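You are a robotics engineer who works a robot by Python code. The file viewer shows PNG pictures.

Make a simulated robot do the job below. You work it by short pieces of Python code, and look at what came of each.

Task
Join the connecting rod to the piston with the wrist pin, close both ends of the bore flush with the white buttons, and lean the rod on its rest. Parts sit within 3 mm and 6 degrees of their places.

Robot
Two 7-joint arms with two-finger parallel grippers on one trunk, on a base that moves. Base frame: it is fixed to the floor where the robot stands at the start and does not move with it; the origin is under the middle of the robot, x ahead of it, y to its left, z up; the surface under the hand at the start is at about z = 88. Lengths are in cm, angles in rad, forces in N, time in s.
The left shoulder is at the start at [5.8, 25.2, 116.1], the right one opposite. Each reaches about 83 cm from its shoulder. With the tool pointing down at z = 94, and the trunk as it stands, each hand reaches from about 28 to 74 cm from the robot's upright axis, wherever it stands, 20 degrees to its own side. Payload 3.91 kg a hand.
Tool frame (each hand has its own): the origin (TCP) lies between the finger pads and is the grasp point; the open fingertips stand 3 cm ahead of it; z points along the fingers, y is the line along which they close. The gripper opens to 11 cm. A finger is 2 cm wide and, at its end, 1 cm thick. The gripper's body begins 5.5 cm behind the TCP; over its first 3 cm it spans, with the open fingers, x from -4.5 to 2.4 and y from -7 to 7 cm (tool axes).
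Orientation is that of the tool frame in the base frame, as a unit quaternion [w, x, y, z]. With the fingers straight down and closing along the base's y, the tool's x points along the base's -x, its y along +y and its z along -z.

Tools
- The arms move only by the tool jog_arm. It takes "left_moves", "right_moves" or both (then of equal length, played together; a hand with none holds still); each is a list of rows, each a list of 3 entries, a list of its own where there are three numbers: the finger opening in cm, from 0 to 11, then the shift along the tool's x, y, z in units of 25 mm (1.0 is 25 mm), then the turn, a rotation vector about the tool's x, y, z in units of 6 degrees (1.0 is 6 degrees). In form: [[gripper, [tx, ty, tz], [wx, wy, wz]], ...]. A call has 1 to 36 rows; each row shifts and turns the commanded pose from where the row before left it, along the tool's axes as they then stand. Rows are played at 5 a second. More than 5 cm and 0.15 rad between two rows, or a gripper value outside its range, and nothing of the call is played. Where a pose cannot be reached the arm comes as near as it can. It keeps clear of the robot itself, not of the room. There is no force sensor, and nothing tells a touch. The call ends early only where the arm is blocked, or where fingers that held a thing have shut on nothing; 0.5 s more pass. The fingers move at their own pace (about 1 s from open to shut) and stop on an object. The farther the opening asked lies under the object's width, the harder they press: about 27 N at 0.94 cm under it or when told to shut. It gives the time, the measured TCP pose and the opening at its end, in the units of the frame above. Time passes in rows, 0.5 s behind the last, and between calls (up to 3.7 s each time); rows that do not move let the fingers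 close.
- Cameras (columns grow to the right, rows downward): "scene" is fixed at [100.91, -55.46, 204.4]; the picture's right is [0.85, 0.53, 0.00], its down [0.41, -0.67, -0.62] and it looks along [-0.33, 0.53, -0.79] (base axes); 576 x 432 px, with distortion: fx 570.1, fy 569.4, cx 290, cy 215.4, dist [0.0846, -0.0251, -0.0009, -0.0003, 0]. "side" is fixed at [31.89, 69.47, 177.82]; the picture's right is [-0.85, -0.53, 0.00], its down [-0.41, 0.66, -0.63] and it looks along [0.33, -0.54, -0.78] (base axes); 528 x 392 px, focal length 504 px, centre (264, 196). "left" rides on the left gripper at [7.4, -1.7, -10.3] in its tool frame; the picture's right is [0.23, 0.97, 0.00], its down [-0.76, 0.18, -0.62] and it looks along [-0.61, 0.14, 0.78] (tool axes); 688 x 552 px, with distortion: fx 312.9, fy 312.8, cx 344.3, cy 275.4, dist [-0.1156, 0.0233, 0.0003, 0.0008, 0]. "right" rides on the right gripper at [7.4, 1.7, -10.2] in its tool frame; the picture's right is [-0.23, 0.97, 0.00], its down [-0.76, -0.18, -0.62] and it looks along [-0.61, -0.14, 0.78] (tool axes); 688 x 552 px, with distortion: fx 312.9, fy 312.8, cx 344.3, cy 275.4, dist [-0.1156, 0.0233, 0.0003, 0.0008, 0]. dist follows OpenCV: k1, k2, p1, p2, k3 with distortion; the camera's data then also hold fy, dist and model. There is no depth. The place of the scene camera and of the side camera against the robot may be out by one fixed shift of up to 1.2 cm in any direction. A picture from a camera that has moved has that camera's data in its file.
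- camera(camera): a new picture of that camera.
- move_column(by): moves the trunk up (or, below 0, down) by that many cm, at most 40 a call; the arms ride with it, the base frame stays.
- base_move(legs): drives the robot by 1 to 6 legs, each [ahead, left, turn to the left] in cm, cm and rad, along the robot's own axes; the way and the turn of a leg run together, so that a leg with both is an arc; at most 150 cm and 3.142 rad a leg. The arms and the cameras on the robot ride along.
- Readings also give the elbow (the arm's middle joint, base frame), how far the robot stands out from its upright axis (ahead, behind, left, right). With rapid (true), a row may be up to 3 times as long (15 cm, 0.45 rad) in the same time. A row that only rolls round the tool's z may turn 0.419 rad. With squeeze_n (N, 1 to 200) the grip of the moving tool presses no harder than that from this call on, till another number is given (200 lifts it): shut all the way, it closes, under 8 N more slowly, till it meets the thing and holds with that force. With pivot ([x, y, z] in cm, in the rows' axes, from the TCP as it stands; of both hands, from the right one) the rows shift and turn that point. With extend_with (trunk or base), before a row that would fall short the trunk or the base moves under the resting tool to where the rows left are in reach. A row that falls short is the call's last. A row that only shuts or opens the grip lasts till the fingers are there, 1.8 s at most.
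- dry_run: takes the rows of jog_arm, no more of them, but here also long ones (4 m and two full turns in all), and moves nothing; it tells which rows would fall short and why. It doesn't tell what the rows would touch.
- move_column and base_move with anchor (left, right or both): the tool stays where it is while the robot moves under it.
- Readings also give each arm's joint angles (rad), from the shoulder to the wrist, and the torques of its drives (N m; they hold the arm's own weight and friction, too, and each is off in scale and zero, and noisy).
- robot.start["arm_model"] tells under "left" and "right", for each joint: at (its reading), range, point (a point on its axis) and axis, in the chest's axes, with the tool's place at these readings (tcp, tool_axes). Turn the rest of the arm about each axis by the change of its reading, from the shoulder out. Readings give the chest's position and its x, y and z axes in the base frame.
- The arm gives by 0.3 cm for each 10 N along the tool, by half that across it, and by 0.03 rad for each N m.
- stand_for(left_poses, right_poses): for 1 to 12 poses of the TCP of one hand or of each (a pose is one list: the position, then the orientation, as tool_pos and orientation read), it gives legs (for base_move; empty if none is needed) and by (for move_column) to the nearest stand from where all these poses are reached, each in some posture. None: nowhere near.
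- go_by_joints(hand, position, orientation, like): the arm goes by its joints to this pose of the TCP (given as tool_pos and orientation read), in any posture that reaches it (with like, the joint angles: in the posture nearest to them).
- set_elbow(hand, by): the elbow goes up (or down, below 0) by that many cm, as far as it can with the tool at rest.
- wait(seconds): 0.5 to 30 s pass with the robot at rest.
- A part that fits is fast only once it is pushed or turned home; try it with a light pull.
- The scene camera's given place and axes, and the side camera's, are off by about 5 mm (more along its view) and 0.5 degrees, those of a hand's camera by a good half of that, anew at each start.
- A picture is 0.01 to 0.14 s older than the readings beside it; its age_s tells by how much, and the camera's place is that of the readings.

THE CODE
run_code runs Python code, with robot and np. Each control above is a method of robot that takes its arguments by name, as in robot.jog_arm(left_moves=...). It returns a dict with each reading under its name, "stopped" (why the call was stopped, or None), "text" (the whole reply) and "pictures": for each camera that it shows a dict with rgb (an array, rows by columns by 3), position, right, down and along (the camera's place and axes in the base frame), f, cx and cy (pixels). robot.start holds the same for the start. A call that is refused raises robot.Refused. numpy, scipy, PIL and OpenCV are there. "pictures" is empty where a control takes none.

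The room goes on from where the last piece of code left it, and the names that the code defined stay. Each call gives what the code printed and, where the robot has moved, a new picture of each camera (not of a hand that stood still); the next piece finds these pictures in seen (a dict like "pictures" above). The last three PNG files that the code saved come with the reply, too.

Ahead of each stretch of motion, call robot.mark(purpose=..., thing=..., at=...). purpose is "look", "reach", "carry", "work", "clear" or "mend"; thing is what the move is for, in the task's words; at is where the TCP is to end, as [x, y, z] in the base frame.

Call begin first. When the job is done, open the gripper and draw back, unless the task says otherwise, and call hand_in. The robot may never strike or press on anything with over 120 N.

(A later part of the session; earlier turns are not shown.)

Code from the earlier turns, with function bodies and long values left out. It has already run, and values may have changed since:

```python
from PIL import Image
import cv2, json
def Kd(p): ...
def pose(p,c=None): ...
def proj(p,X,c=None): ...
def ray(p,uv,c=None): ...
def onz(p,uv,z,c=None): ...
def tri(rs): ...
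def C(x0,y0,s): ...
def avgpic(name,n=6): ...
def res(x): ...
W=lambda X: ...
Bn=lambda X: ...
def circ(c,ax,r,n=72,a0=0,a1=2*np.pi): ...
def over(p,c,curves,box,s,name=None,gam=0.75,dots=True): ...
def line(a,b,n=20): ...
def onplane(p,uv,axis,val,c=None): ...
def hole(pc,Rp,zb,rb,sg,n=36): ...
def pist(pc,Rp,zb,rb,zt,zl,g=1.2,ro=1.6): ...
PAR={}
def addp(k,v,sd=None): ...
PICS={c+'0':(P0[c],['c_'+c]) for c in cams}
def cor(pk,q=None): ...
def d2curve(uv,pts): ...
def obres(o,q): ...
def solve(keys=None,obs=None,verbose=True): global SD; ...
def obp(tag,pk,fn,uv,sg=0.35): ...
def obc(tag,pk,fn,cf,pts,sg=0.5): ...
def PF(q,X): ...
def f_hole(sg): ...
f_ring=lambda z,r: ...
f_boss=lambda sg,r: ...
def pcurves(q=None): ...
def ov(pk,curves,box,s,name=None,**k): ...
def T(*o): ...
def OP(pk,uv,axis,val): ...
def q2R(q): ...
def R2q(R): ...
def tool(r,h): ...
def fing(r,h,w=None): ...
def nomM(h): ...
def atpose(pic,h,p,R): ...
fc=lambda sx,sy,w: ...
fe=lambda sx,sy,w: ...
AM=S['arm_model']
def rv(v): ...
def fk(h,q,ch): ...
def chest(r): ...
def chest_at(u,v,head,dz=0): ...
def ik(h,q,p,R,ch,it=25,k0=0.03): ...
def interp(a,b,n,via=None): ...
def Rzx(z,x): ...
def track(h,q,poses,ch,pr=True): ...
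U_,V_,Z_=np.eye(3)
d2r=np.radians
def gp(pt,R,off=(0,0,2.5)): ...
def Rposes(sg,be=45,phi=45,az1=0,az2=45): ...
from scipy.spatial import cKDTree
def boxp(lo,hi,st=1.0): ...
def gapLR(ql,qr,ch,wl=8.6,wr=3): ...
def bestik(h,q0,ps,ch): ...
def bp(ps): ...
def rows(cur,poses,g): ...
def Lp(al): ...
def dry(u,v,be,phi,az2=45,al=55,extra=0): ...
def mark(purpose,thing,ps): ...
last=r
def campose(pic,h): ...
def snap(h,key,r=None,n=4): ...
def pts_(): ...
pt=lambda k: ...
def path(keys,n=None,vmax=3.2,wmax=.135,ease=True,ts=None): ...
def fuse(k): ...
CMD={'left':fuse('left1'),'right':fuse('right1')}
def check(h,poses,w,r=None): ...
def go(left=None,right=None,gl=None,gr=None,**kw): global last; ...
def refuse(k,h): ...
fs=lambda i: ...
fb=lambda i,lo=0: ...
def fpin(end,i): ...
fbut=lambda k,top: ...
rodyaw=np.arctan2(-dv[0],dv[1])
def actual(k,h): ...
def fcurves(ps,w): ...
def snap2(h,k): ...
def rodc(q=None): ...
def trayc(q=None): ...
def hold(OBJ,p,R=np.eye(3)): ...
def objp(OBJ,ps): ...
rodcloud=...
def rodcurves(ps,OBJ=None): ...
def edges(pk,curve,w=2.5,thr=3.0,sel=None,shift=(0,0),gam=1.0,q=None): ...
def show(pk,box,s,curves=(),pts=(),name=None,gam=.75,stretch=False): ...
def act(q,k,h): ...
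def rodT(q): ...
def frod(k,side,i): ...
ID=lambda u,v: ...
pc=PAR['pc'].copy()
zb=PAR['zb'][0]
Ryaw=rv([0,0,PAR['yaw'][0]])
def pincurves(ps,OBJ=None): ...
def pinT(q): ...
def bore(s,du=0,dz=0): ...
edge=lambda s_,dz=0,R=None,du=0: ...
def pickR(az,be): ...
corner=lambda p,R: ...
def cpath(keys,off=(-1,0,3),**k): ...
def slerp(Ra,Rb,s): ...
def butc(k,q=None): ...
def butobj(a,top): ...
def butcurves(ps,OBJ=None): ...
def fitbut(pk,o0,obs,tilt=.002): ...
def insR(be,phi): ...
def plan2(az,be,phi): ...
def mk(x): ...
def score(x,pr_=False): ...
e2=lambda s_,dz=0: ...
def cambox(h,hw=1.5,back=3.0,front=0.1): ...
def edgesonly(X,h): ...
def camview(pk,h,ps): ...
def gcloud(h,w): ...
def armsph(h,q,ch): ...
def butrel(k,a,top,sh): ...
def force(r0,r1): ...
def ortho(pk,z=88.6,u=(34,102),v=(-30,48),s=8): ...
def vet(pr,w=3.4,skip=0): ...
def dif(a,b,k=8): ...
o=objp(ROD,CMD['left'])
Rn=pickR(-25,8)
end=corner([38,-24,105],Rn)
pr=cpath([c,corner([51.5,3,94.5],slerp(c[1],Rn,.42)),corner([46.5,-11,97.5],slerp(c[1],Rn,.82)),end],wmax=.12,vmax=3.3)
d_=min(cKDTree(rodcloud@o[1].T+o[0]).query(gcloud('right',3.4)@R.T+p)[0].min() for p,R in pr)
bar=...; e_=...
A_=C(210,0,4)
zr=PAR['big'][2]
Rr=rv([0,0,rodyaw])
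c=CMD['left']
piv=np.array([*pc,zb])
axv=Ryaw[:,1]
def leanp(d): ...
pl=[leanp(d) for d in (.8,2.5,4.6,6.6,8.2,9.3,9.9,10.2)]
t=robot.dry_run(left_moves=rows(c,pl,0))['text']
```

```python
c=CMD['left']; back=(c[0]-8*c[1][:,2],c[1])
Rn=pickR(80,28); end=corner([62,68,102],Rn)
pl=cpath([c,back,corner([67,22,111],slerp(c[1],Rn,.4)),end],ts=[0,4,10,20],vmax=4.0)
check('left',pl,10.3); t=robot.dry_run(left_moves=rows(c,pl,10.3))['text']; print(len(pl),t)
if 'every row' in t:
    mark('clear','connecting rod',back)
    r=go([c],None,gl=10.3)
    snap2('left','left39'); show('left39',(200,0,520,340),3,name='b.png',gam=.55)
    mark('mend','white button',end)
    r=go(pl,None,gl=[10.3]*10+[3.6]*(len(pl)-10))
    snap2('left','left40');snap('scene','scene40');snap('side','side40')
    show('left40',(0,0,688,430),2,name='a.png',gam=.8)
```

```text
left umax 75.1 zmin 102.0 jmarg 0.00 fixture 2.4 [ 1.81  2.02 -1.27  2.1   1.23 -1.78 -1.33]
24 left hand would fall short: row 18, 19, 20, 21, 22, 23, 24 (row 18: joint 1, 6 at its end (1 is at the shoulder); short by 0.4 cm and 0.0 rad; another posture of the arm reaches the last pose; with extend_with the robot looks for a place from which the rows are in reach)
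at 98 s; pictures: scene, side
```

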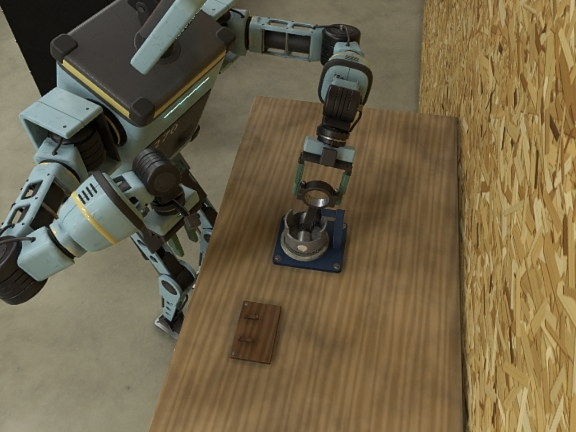

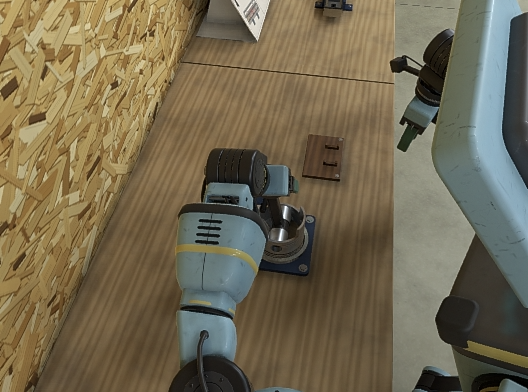

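```python
ok=False
for az,be,pos in [(70,30,[72,70,100]),(55,30,[74,68,100]),(55,25,[70,70,97]),(40,30,[74,66,100])]:
    Rn=pickR(az,be); end=corner(pos,Rn)
    pl=cpath([c,back,corner([71,22,109],slerp(c[1],Rn,.4)),end],ts=[0,4,11,22],vmax=4.0)
    check('left',pl,10.3); t=robot.dry_run(left_moves=rows(c,pl,10.3))['text']; print(az,be,pos,len(pl),t[:150])
    if 'every row' in t: ok=True; break
if ok:
    mark('clear','connecting rod',back)
    r=go([c],None,gl=10.3)
    snap2('left','left39'); show('left39',(200,0,520,340),3,name='b.png',gam=.55)
    mark('mend','white button',end)
    r=go(pl,None,gl=[10.3]*10+[3.6]*(len(pl)-10))
    snap2('left','left40');snap('scene','scene40');snap('side','side40')
    show('left40',(0,0,688,430),2,name='a.png',gam=.8)
```

```text
left umax 79.1 zmin 100.0 jmarg 0.04 fixture 2.4 [ 1.98  1.79 -1.46  1.8   1.07 -1.67 -1.58]
70 30 [72, 70, 100] 25 every row is in reach
t 99.4 stopped None chest [12.78, 20.67, 117.01] [-42.2, 9.2]
left w 10.28 read-cmd [-0.053  0.082  0.146] [-0.003 -0.    -0.007] fk-cmd [-0.033  0.056  0.126] [-0.001 -0.002 -0.008] 
   q [1.969, 0.408, -1.321, 1.59, 1.709, -1.196, 0.038] tau [13.35, 0.72, 7.57, 0.47, 0.08, 0.76, -0.06]
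right w 3.41 read-cmd [-0.172 -0.278 -0.37 ] [ 0.004 -0.004  0.005] fk-cmd [-0.054 -0.27  -0.221] [ 0.007 -0.006  0.005] 
   q [2.011, 1.21, -1.182, 2.37, -1.405, 1.789, 1.218] tau [8.92, -1.04, 7.22, -2.66, -0.23, -0.17, -0.11]
left39 read [ 64.671  -5.788 108.05 ] cam-read [-0.018 -0.159  0.057] [ 0.001 -0.     0.004] fk-read [ 0.02  -0.026 -0.021] [ 0.002 -0.002 -0.001]
t 104.9 stopped None chest [12.8, 20.71, 116.86] [-42.2, 9.2]
left w 3.55 read-cmd [0.215 0.149 0.162] [ 0.     0.    -0.003] fk-cmd [0.258 0.159 0.077] [-0.002 -0.001 -0.002] 
   q [2.039, 1.784, -1.496, 1.785, 1.061, -1.686, -1.597] tau [2.54, 0.07, 7.59, -0.24, -0.68, -0.03, -0.03]
right w 3.41 read-cmd [-0.114 -0.162 -0.29 ] [ 0.006 -0.005  0.005] fk-cmd [-0.05  -0.171 -0.273] [ 0.006 -0.004  0.006] 
   q [2.042, 1.211, -1.21, 2.37, -1.398, 1.782, 1.218] tau [8.95, -1.97, 7.09, -2.92, -0.24, -0.19, -0.1]
left40 read [ 71.998  69.554 103.26 ] cam-read [-0.021 -0.085 -0.038] [-0.003 -0.003  0.002] fk-read [ 0.043  0.01  -0.085] [-0.002 -0.001  0.001]
at 105 s; pictures: scene, left, side, b.png, a.png
```

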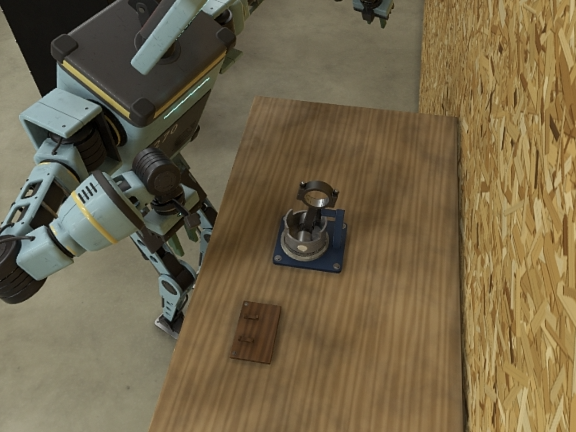

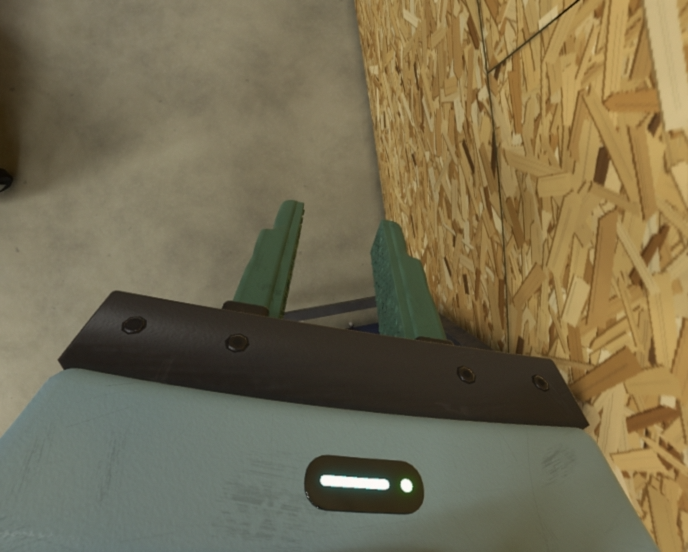

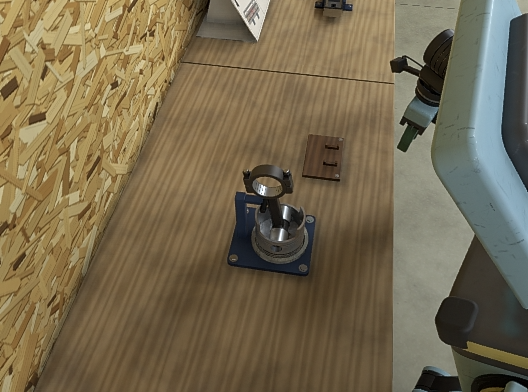

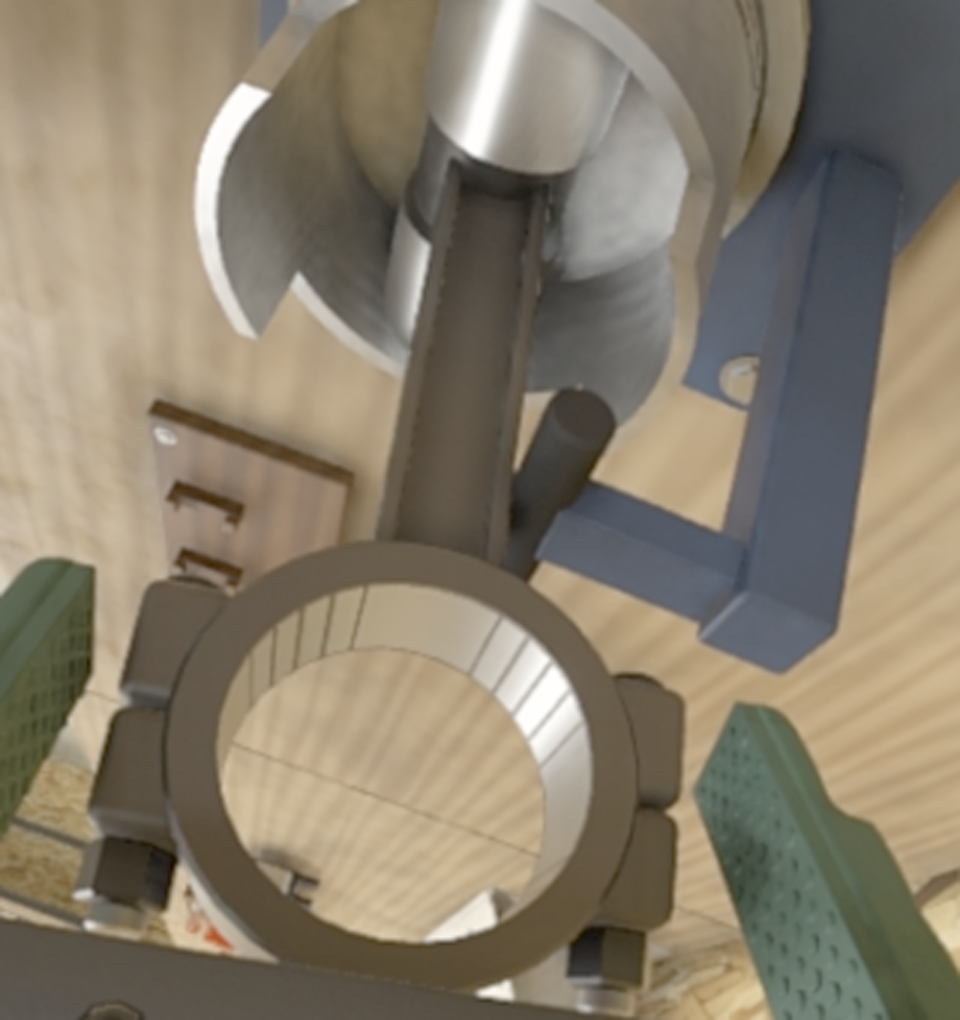

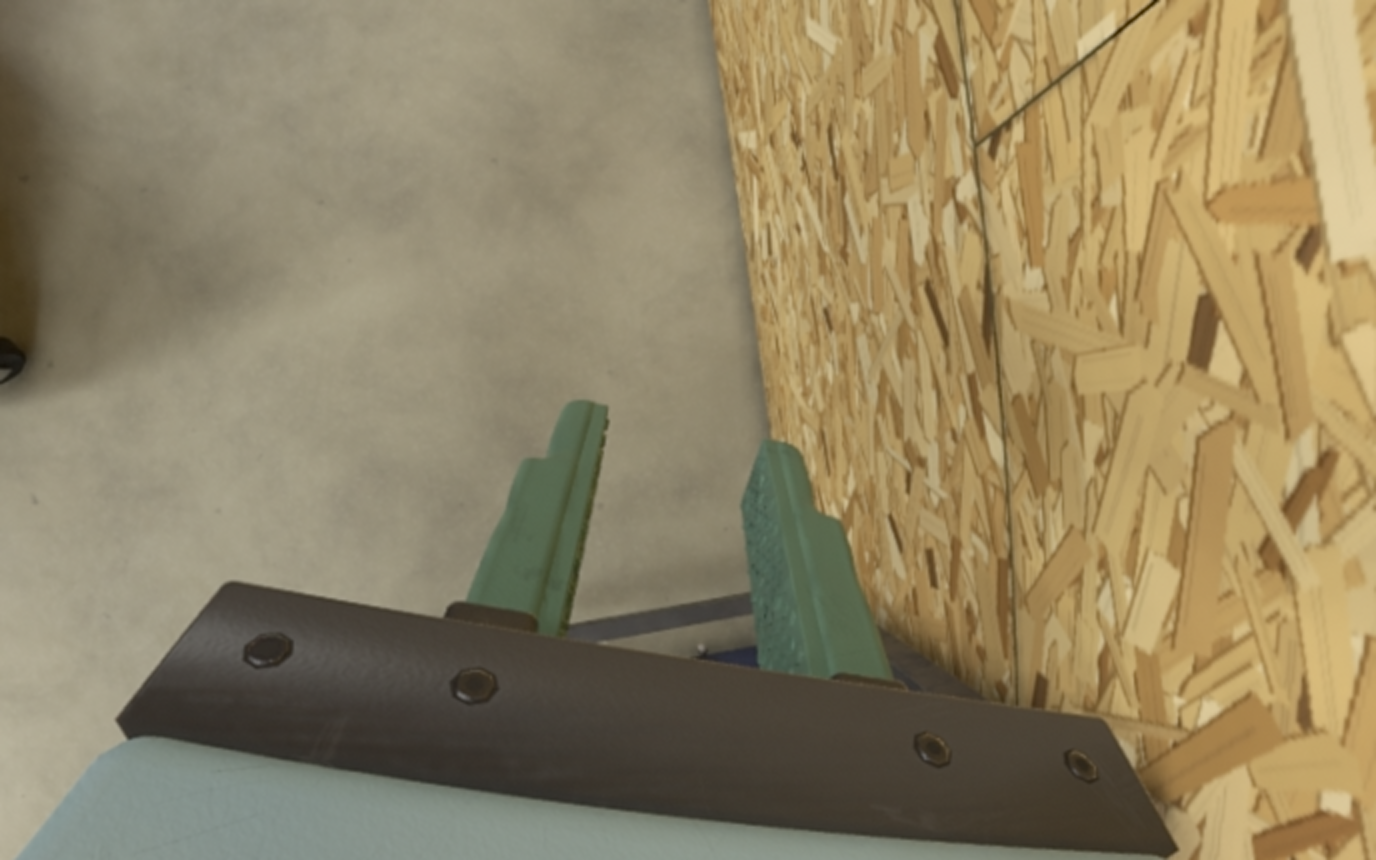

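```python
snap('left','left40',n=8); refuse('left40','left')
show('left40',(320,295,385,340),16,name='a.png',stretch=True)
print(OP('left40',(351,324),2,1.2),[OP('left40',uv,2,z) for uv in [(290,316),(372,303)] for z in (4,)])
def ortho2(pk,z=1,u=(-60,105),v=(-80,170),s=2.4):
    uu,vv=np.meshgrid(np.arange(u[1],u[0],-1/s),np.arange(v[1],v[0],-1/s),indexing='ij'); X=np.stack([uu.ravel(),vv.ravel(),np.full(uu.size,z)],1)
    uv=proj(PICS[pk][0],W(X),cor(pk)).astype(np.float32)-.5; R,t=pose(PICS[pk][0],cor(pk)); Y=(W(X)-t)@R.T; uv[(Y[:,2]<=0)|(np.hypot(Y[:,0],Y[:,1])>1.8*Y[:,2])]=-10
    a=cv2.remap(np.clip(PICS[pk][0]['rgb'],0,255).astype(np.uint8),uv[:,0].reshape(uu.shape),uv[:,1].reshape(uu.shape),cv2.INTER_CUBIC)
    for g in range(-200,101,20): cv2.putText(a,str(g),(0,int((u[1]-g)*s)),0,.4,(255,255,0))
    for g in range(-200,300,20): cv2.putText(a,str(g),(int((v[1]-g)*s),10),0,.4,(255,255,0))
    return a
Image.fromarray(np.vstack([np.hstack([ortho2('left40'),ortho2('scene40')]),np.hstack([ortho2('right37'),ortho2('side40')]),np.hstack([ortho2('right0'),ortho2('left0')])])).save('b.png')
show('side40',(225,160,325,280),9,name='c.png');
```

```text
left40 read [ 71.998  69.554 103.26 ] cam-read [-0.021 -0.085 -0.038] [-0.003 -0.003  0.002] fk-read [ 0.043  0.01  -0.085] [-0.002 -0.001  0.001]
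[81.285 31.301  1.2  ] [array([59.235, 39.512,  4.   ]), array([90.056, 38.914,  4.   ])]
at 105 s; pictures: a.png, b.png, c.png
```

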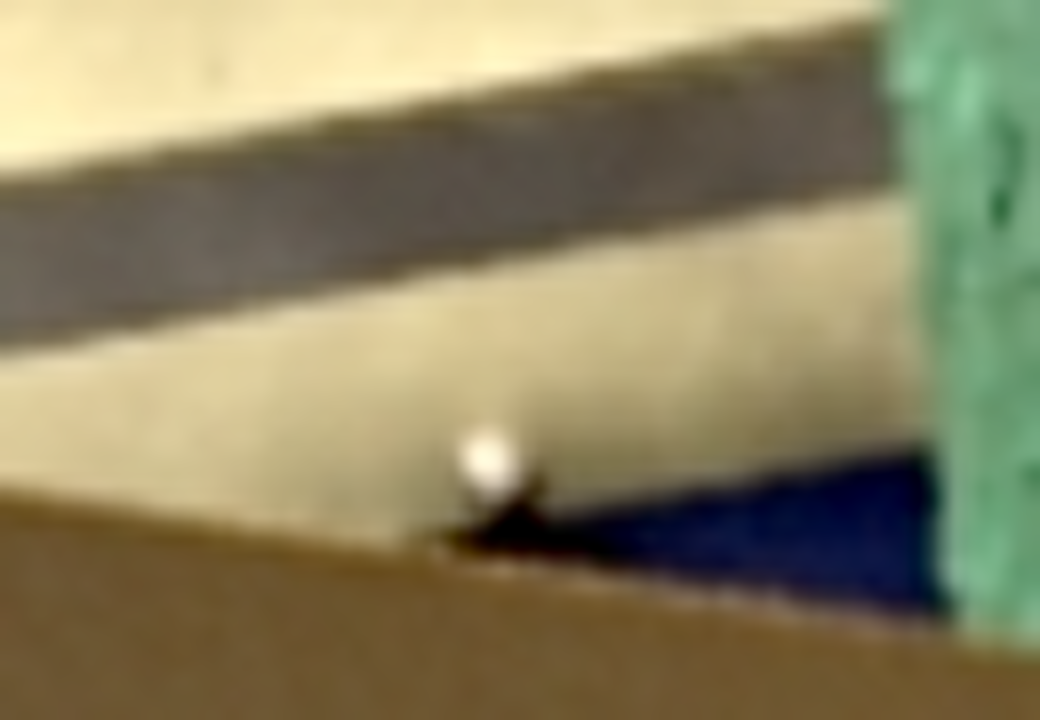

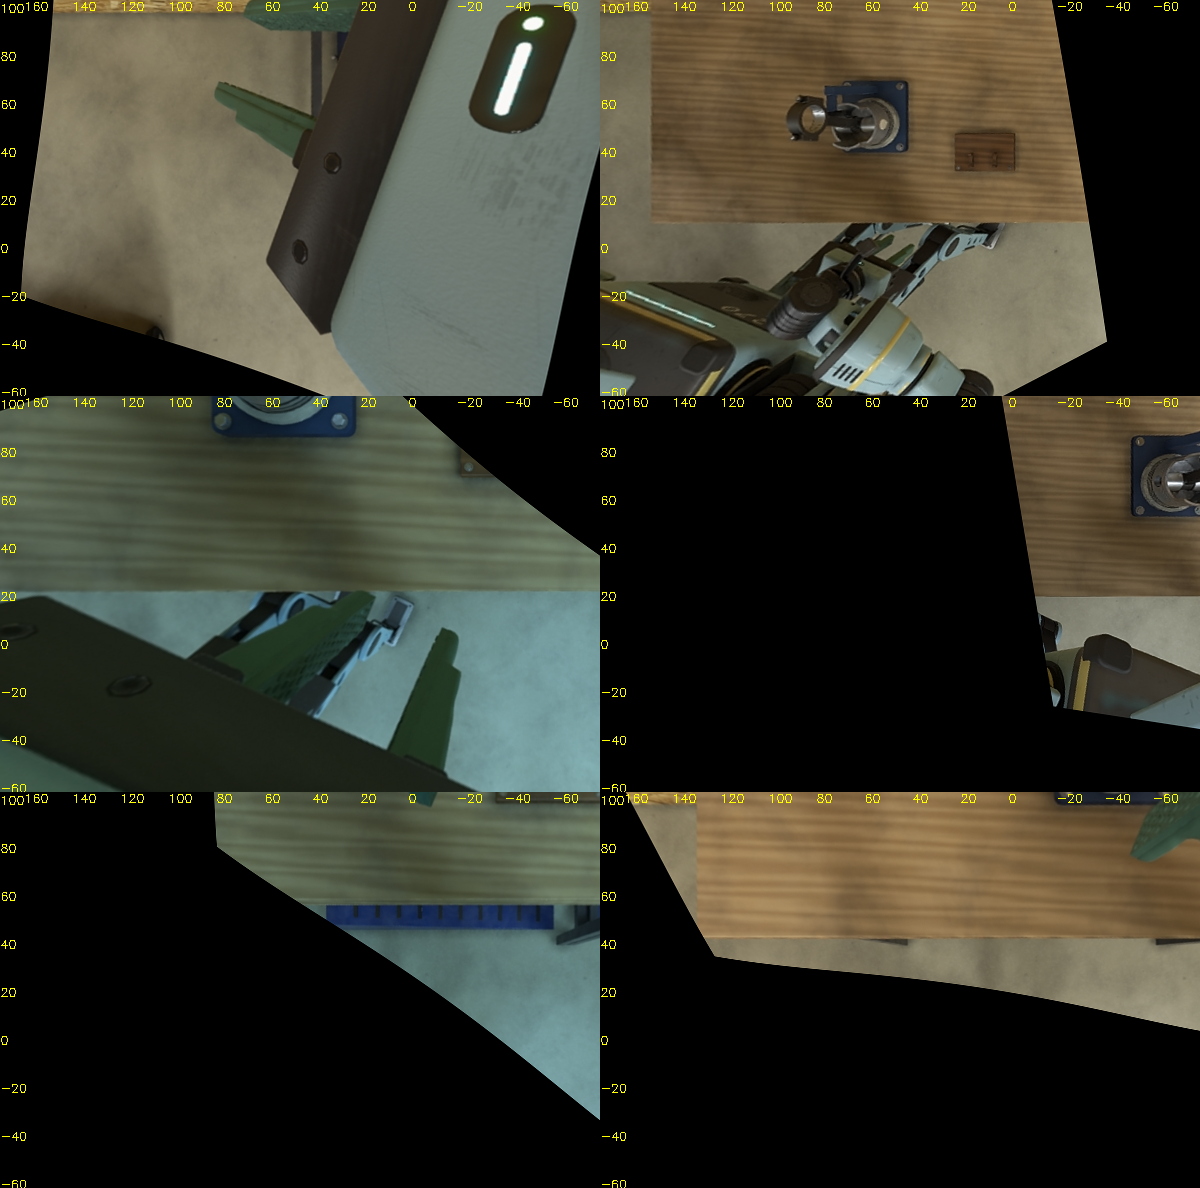

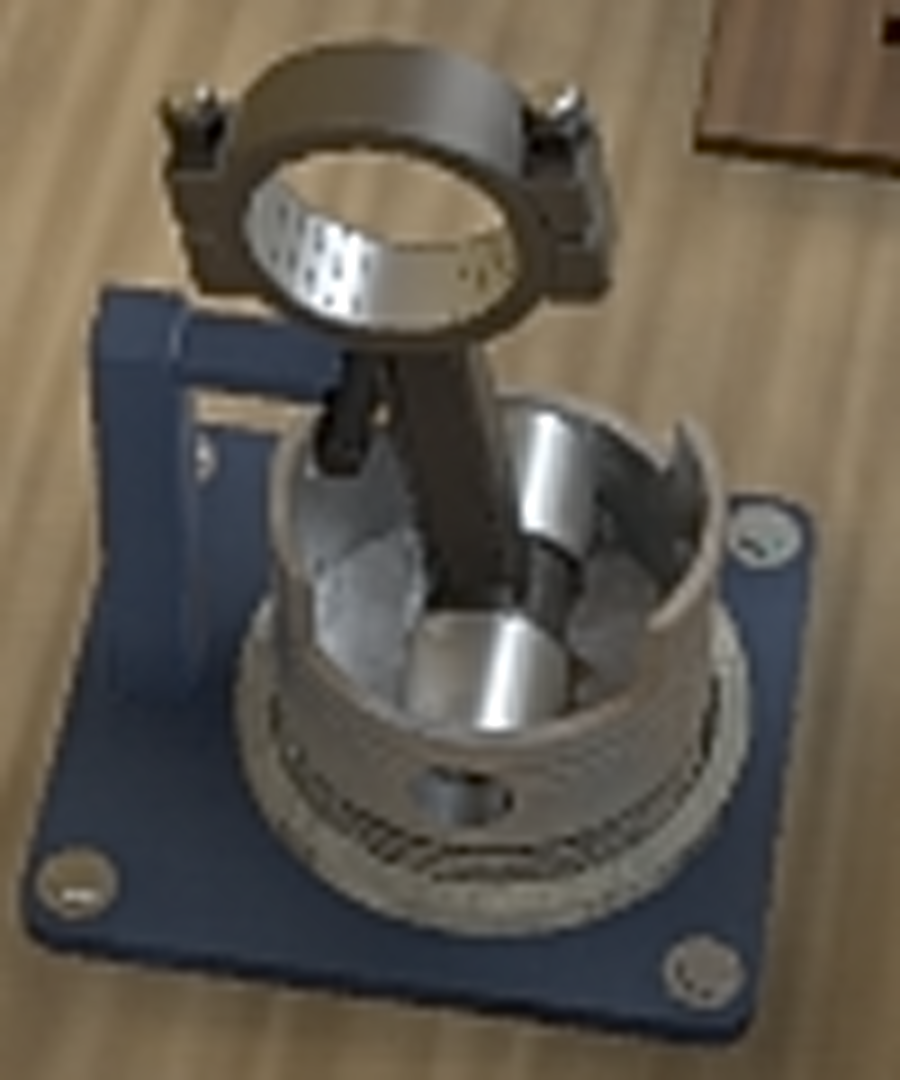

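```python
def benchgap(h,pl,w=3.6):
    q=last[h+'_joint angles']; m=99; lo=np.array([38,-200,0.]);hi=np.array([100,46.5,88.2])
    dist=lambda X:np.linalg.norm(np.maximum(0,np.maximum(lo-X,X-hi)),axis=1)
    for p,R in pl:
        q,e=ik(h,q,p,R,chest(last)); _,_,cs,rs=armsph(h,q,chest(last)); m=min(m,(dist(cs)-rs).min(),dist(gcloud(h,w)@R.T+p).min())
    return m
c=CMD['left']; ok=False
for az,be,pos in [(75,2,[60,80,72]),(60,2,[60,80,74])]:
    end=corner(pos,pickR(az,be)); pl=cpath([c,end],vmax=4.0)
    check('left',pl,3.6); t=robot.dry_run(left_moves=rows(c,pl,3.6))['text']; g_=benchgap('left',pl); print(len(pl),t[:150],g_)
    if 'every row' in t and g_>5: ok=True; break
if ok:
    mark('look','white button',end)
    r=go(pl,None,gl=0)
    snap('left','left41',n=8); refuse('left41','left')
    show('left41',(0,0,688,430),2,name='a.png',gam=.8)
```

```text
left umax 76.4 zmin 72.0 jmarg 0.31 fixture 55.0 [ 1.78  1.73 -2.25  1.18  2.03 -0.76 -2.2 ]
9 every row is in reach 22.267373204061954
t 107.1 stopped None chest [12.74, 20.72, 116.94] [-42.2, 9.2]
left w 0.01 read-cmd [ 0.395  0.025 -0.143] [ 0.003 -0.006 -0.002] fk-cmd [ 0.306  0.06  -0.032] [ 0.002 -0.006 -0.001] 
   q [1.988, 1.751, -2.395, 1.164, 1.943, -0.799, -2.173] tau [0.24, 0.28, 4.61, -2.74, -0.18, 0.19, 0.0]
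right w 3.41 read-cmd [-0.096 -0.169 -0.3  ] [ 0.006 -0.005  0.005] fk-cmd [-0.055 -0.146 -0.259] [ 0.006 -0.005  0.006] 
   q [2.039, 1.211, -1.211, 2.37, -1.401, 1.78, 1.218] tau [8.23, -0.78, 7.33, -2.6, -0.24, -0.19, -0.11]
left41 read [60.626 80.889 74.89 ] cam-read [-0.238 -0.301  0.121] [-0.004  0.     0.003] fk-read [-0.088  0.035  0.111] [-0.001  0.001  0.001]
at 107 s; pictures: scene, left, side, a.png
```

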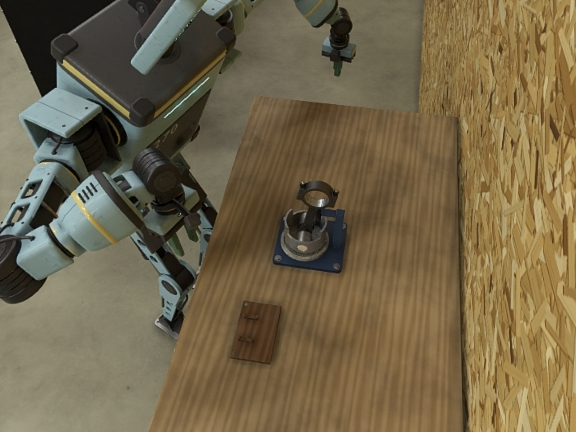

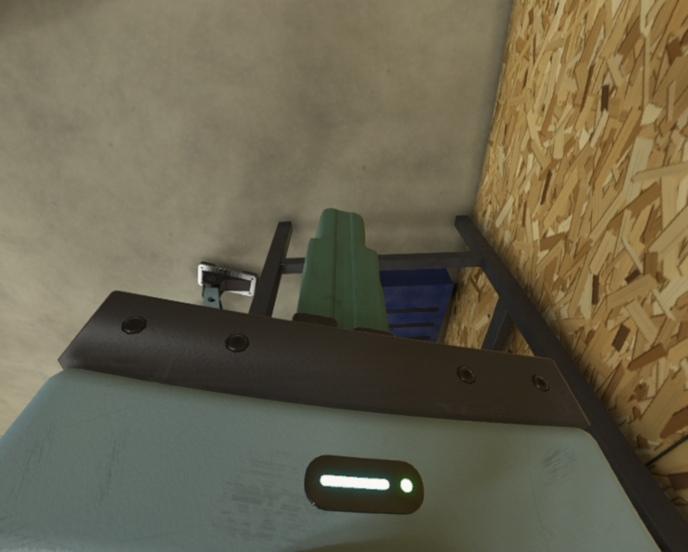

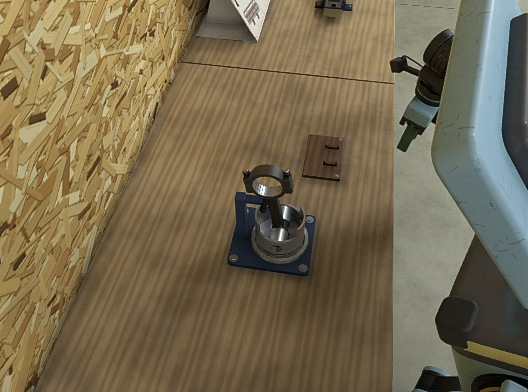

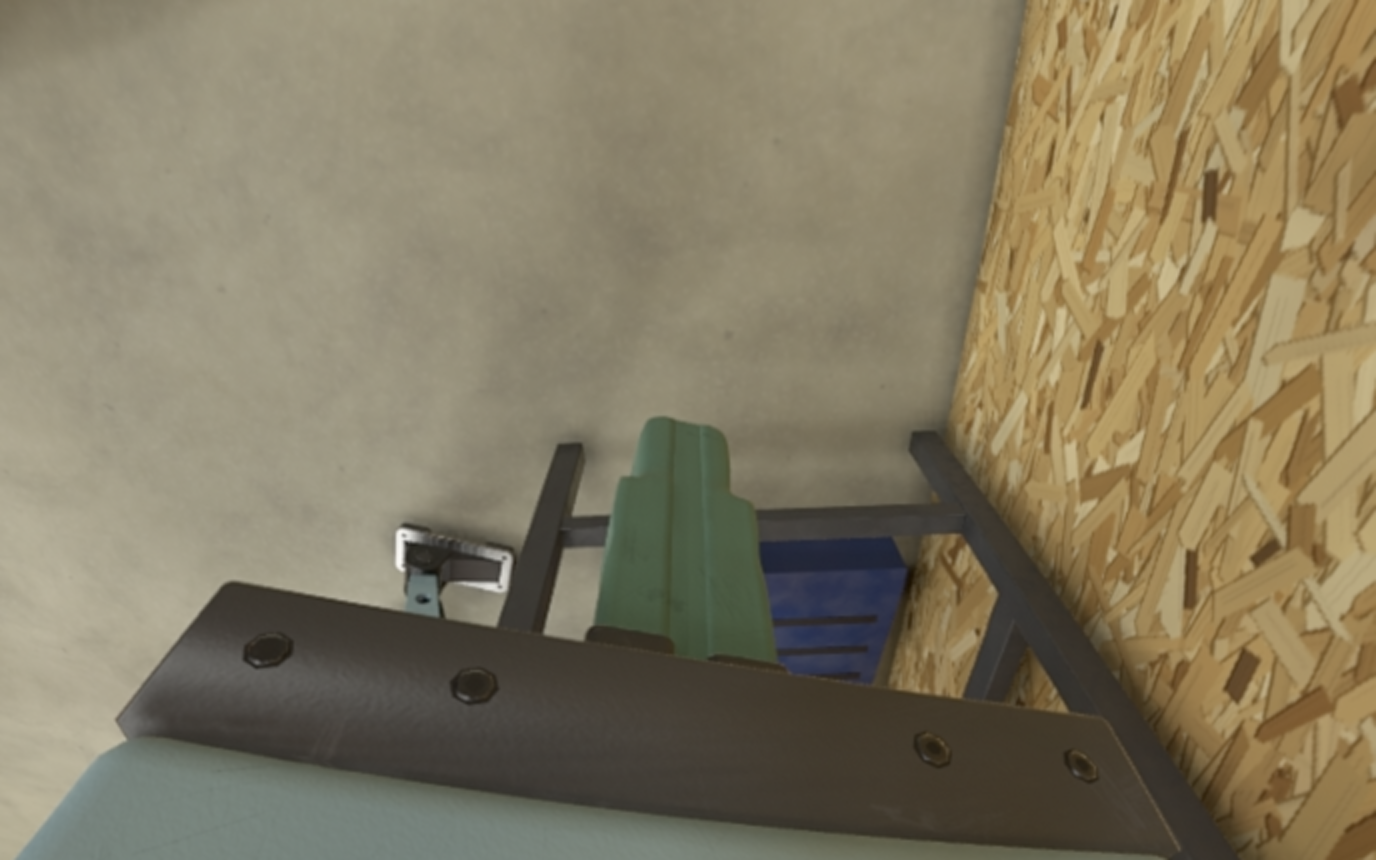

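```python
sp=OP('left40',(320+488/16,295+462/16),2,1.2); print(sp,proj(PICS['left41'][0],W(sp),cor('left41')))
t_,v_=ray(PICS['left40'][0],(320+488/16,295+462/16),cor('left40')); rayp=np.array([Bn(t_+v_*(z-t_[2])/v_[2]) for z in (0,5,10,15,20,30,40)])
show('left41',(260,195,500,345),5,[rayp],name='a.png',gam=.6)
print('leg feet',OP('left41',(285,222),2,0),OP('left41',(461,216.5),2,0))
print('stretcher',[OP('left41',uv,1,41.5) for uv in [(283,259),(281,274),(481,252),(481,266)]])
print('pallet',OP('left41',(446,269),2,0),OP('left41',(382,271),2,0)); vv=OP('left41',(446,269),2,0)[1]; print(OP('left41',(453,284),1,vv))
print('pallet in 40',[OP('left40',(320+920/16,295+450/16),2,0),OP('left40',(320+560/16,295+515/16),2,0)])
print('foot',OP('left41',(256,284),2,1),OP('left41',(198,273),2,1))
Image.fromarray(np.hstack([ortho2('left41',u=(0,105),v=(-20,100),s=5),ortho2('left40',u=(0,105),v=(-20,100),s=5)])).save('b.png')
```

```text
[81.1   31.388  1.2  ] [408.018 258.848]
leg feet [42.787 45.625  0.   ] [96.52  45.585  0.   ]
stretcher [array([43.644, 41.5  , 14.161]), array([44.129, 41.5  , 21.131]), array([98.474, 41.5  , 13.953]), array([95.965, 41.5  , 20.623])]
pallet [94.919 25.905  0.   ] [72.938 25.98   0.   ]
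[94.9   25.905  8.298]
pallet in 40 [array([91.822, 29.229,  0.   ]), array([82.756, 29.29 ,  0.   ])]
foot [29.566 23.038  1.   ] [10.375 28.589  1.   ]
at 107 s; pictures: a.png, b.png
```

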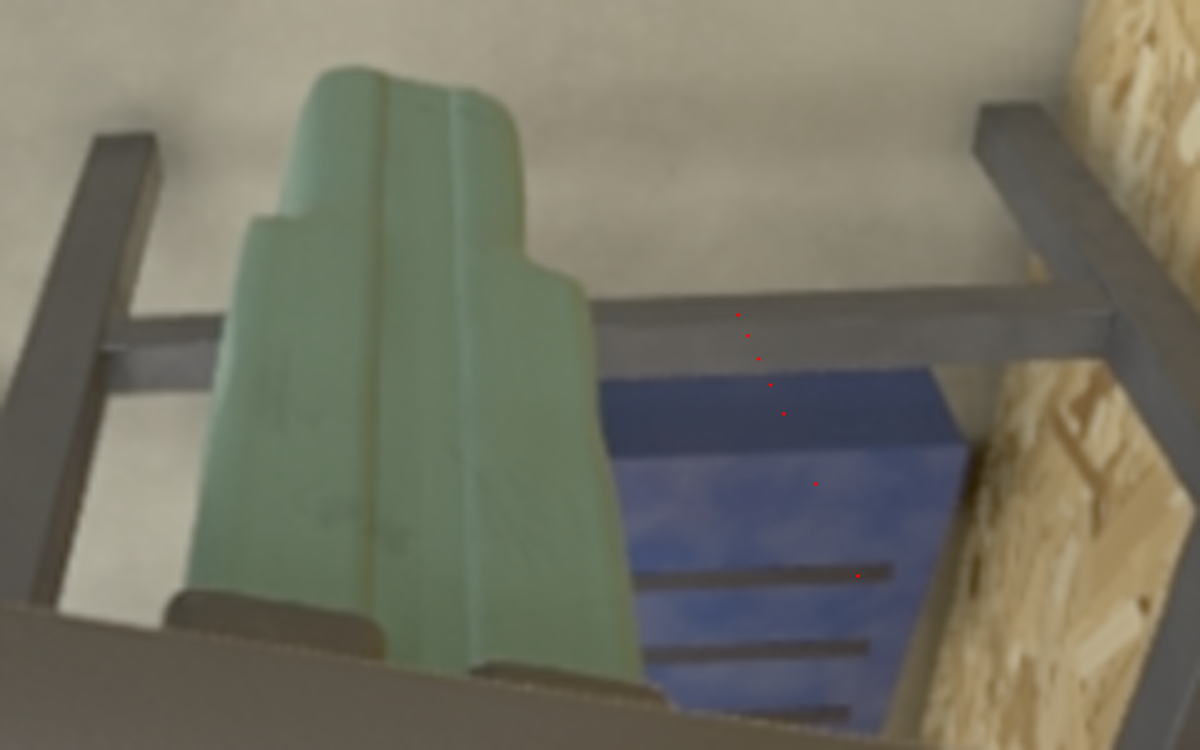

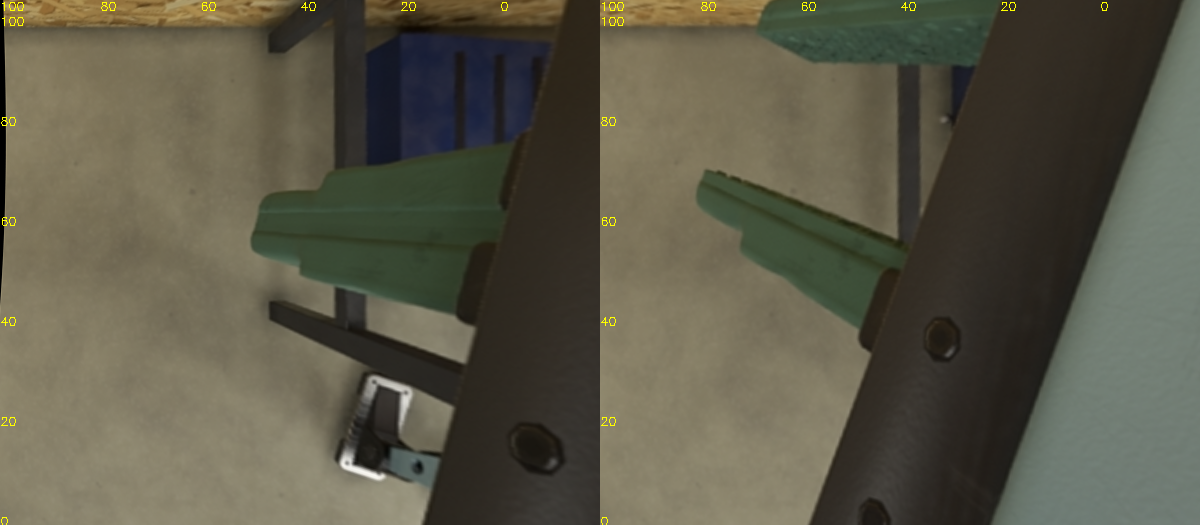

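```python
a=show('left40',(0,0,688,552),2,name='a.png',gam=.6)
b=show('left41',(0,0,688,552),2,name='b.png',gam=.6)
uv=proj(PICS['left40'][0],W(np.array([[81.1,31.4,1.]])),cor('left40'))[0]; print(uv)
x,y=map(int,uv)
show('left40',(x-50,y-40,x+50,y+40),11,name='c.png',gam=.8,stretch=True)
print(last['text'])
```

```text
[350.424 323.684]
clock: 107.1
left_tool_pos: [25.91, 97.71, 74.89]
left_orientation: [-0.013, 0.663, 0.748, 0.015]
left_gripper_width: 0.01
left_joint angles: [1.988, 1.751, -2.395, 1.164, 1.943, -0.799, -2.173]
left_joint torques: [0.24, 0.28, 4.61, -2.74, -0.18, 0.19, 0.0]
left_elbow: [10.67, 79.19, 113.58]
right_tool_pos: [44.77, -8.24, 107.81]
right_orientation: [-0.002, 0.997, -0.024, 0.071]
right_gripper_width: 3.41
right_joint angles: [2.039, 1.211, -1.211, 2.37, -1.401, 1.78, 1.218]
right_joint torques: [8.23, -0.78, 7.33, -2.6, -0.24, -0.19, -0.11]
right_elbow: [28.86, -34.48, 117.71]
left joints allow a turn about the tool's z of: [0.873, -5.236]
trunk travel left (down, up): [-42.2, 9.2]
robot x, y, heading: [8.69, 20.75, -0.002]
stands out: [44.2, 28.1, 86.3, 62.3]
chest position: [12.74, 20.72, 116.94]
chest axes: [[0.9109, -0.0001, -0.4127], [0.0002, 1.0, 0.0], [0.4127, -0.0001, 0.9109]]
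at 107 s; pictures: a.png, b.png, c.png
```

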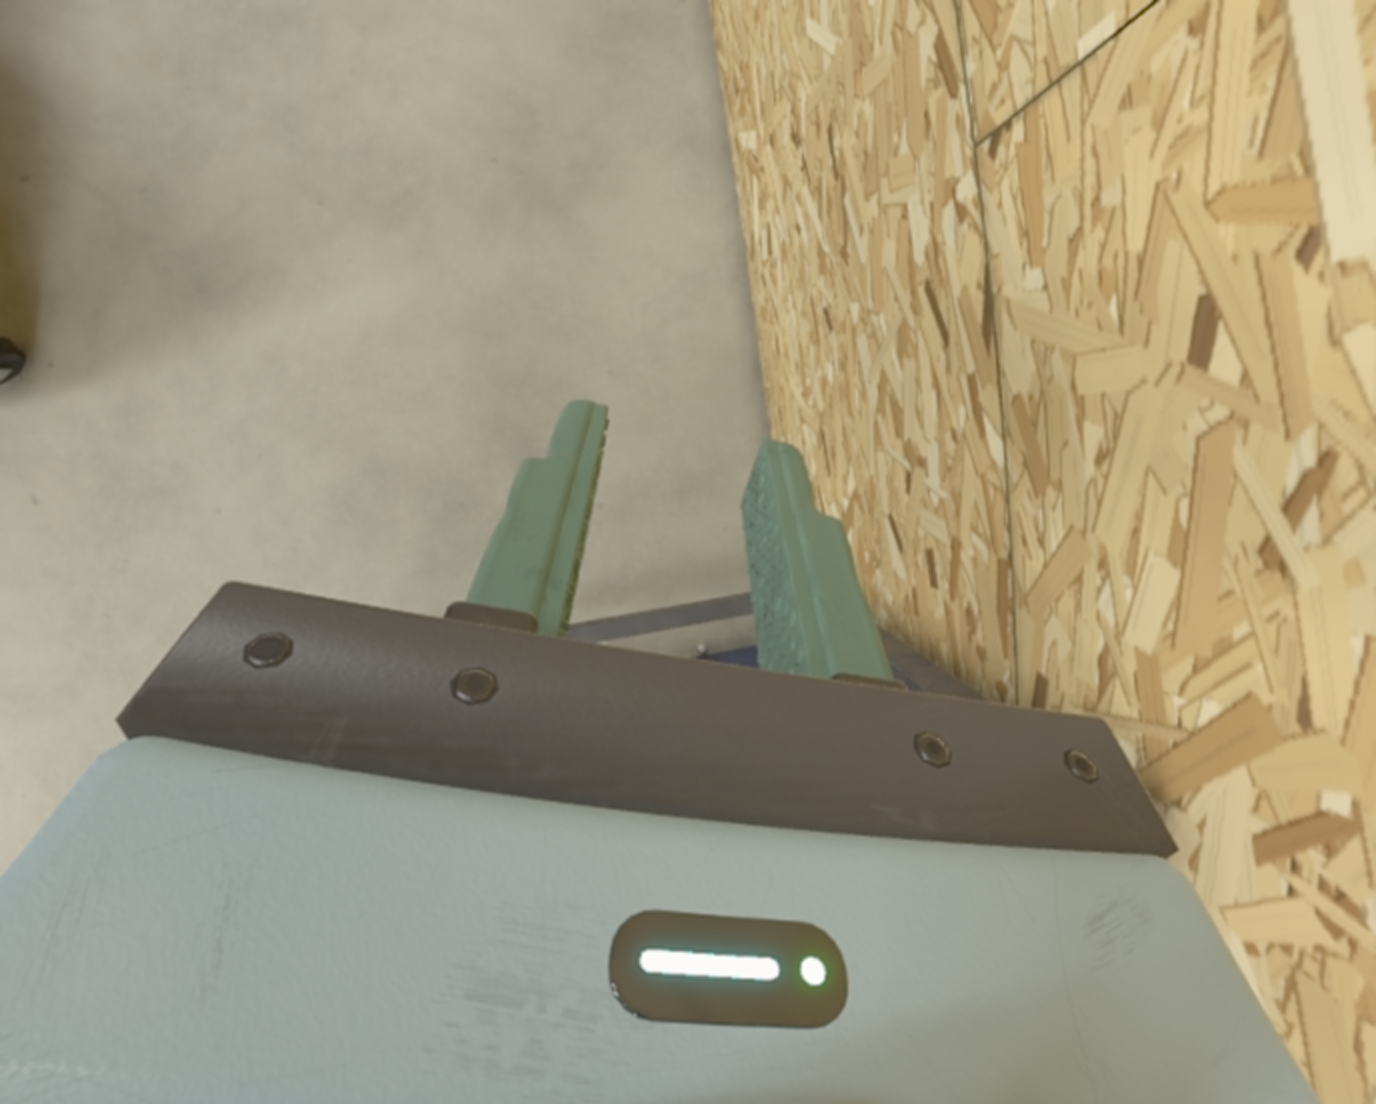

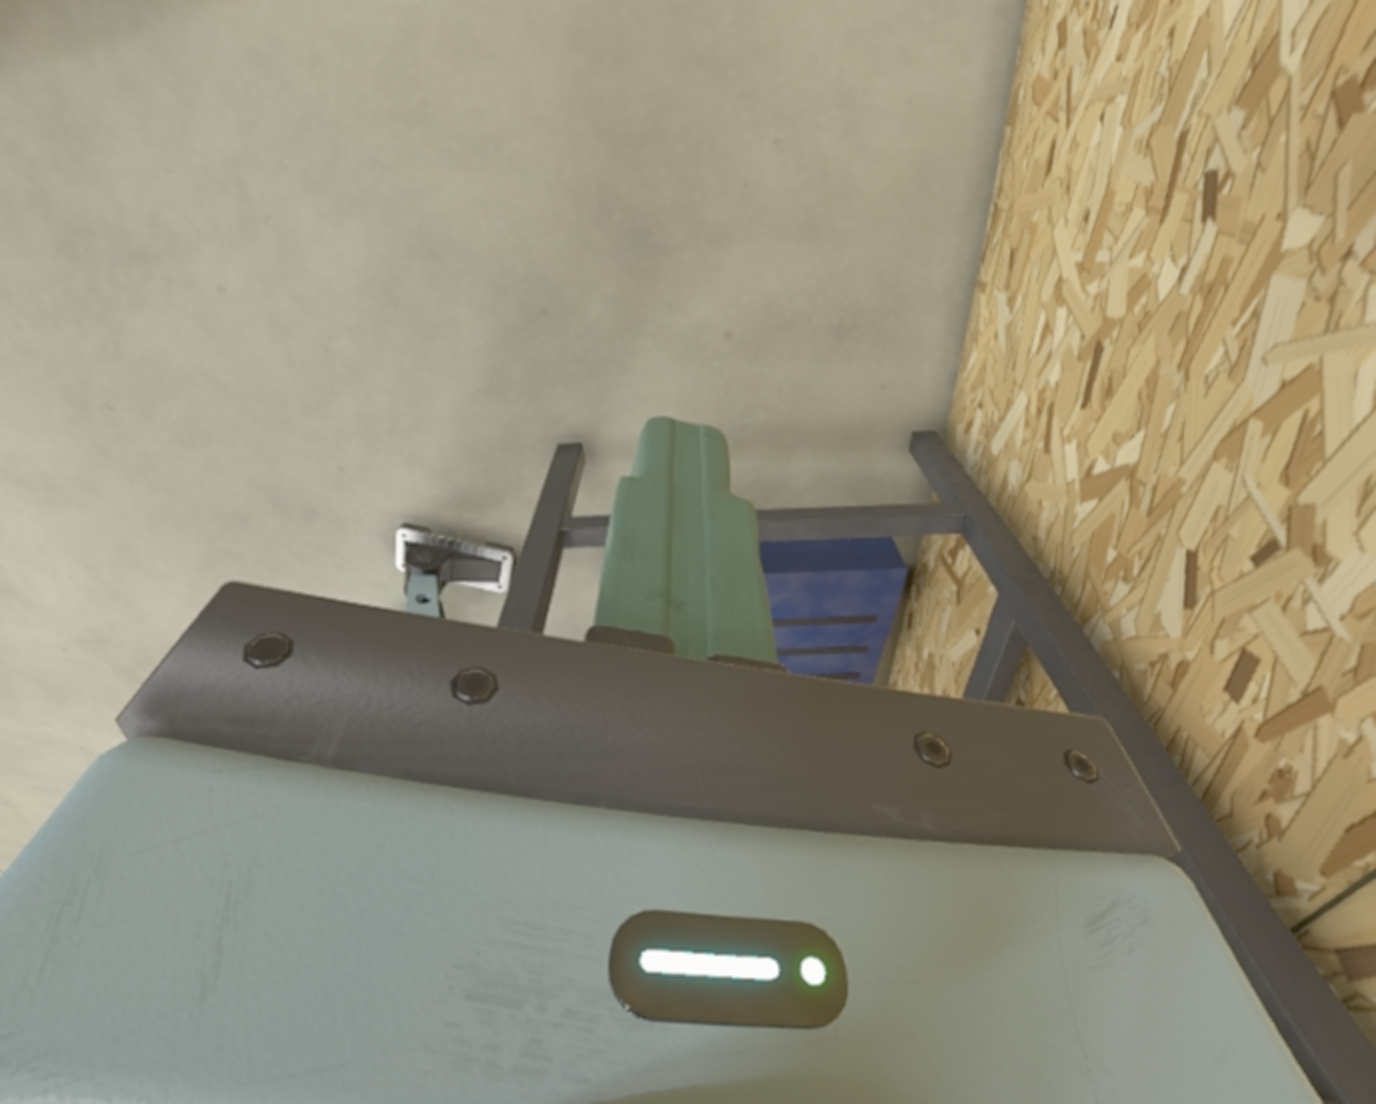

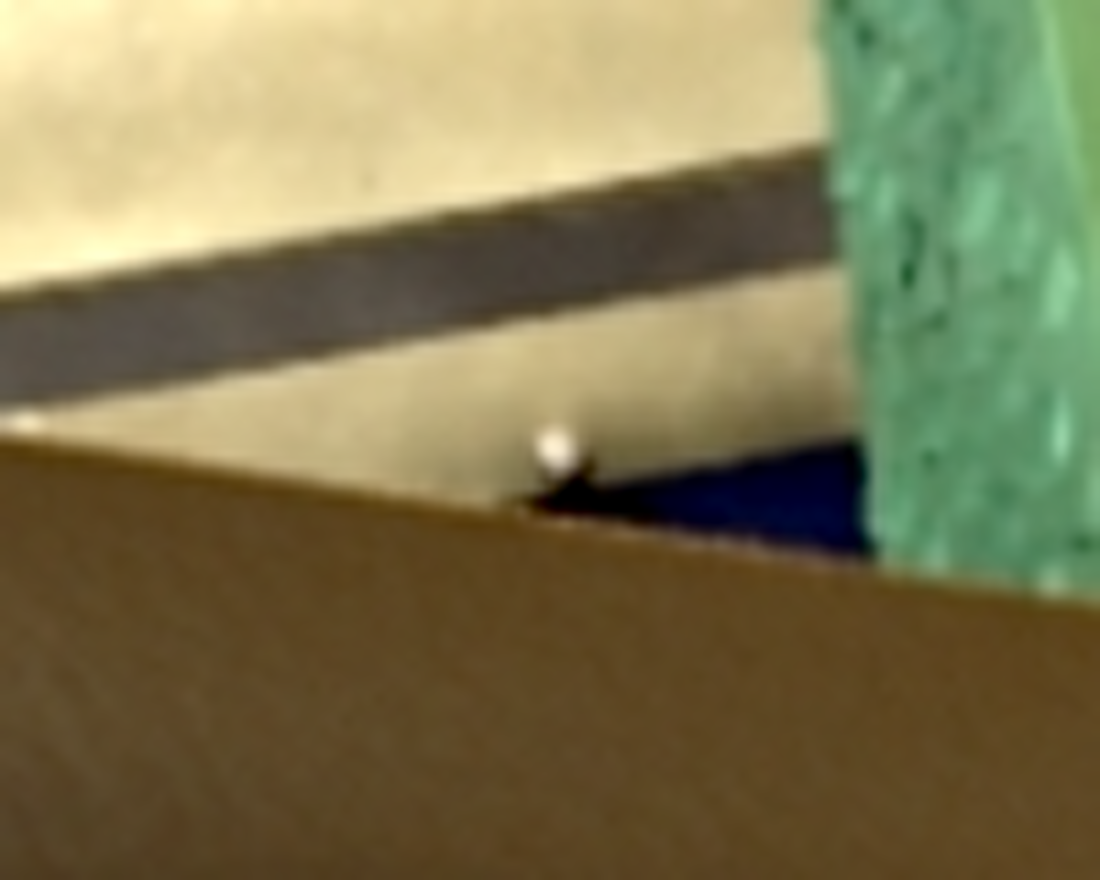

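```python
print(AM['left']['range']); print(AM['right']['range']); print(AM['left']['point'],AM['left']['tcp'])
for h in('left','right'):
  for az,be in((-90,2),(-90,20),(0,2),(90,2),(180,2)):
    ps=corner(np.array([81.1,31.4,.7]),pickR(az,be))
    try:
        r=robot.stand_for(**{h+'_poses':[bp(ps)]}); print(h,az,be,r['text'])
    except Exception as e: print(h,az,be,e)
```

```text
[[-1.15192, 2.96706], [-0.40143, 2.56563], [-2.56563, 2.56563], [0.03491, 2.51327], [-2.86234, 2.86234], [-2.00713, 2.00713], [-3.00197, 3.00197]]
[[-1.15192, 2.96706], [-0.40143, 2.56563], [-2.56563, 2.56563], [0.03491, 2.51327], [-2.86234, 2.86234], [-2.00713, 2.00713], [-3.00197, 3.00197]]
[[2.0, 18.2, 0.0], [2.0, 25.2, 0.0], [6.68, 32.97, 4.16], [18.67, 49.32, 16.03], [21.05, 41.45, 22.19], [22.4, 22.4, 30.65], [24.66, 22.39, 25.64]] [30.23, 22.37, 13.34]
left -90 2 legs: [[22.5, 82.5, 0.0], [0.0, 0.0, -1.571]]
by: -40.0
left -90 20 legs: [[7.5, 75.0, 0.0], [0.0, 0.0, -1.571]]
by: -40.0
left 0 2 legs: [[7.5, 75.0, 0.0], [0.0, 0.0, -1.571]]
by: -40.0
left 90 2 legs: [[7.5, 75.0, 0.0], [0.0, 0.0, -1.571]]
by: -40.0
left 180 2 legs: [[7.5, 75.0, 0.0], [0.0, 0.0, -1.571]]
by: -40.0
right -90 2 legs: [[15.0, 75.0, 0.0], [0.0, 0.0, 0.262]]
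by: -40.0
right -90 20 legs: [[15.0, 75.0, 0.0], [0.0, 0.0, 0.262]]
by: -40.0
right 0 2 legs: [[15.0, 75.0, 0.0], [0.0, 0.0, 0.262]]
by: -40.0
right 90 2 legs: [[15.0, 75.0, 0.0], [0.0, 0.0, 0.262]]
by: -40.0
right 180 2 legs: [[15.0, 75.0, 0.0], [0.0, 0.0, 0.262]]
by: -40.0
at 107 s; pictures: scene, side
```

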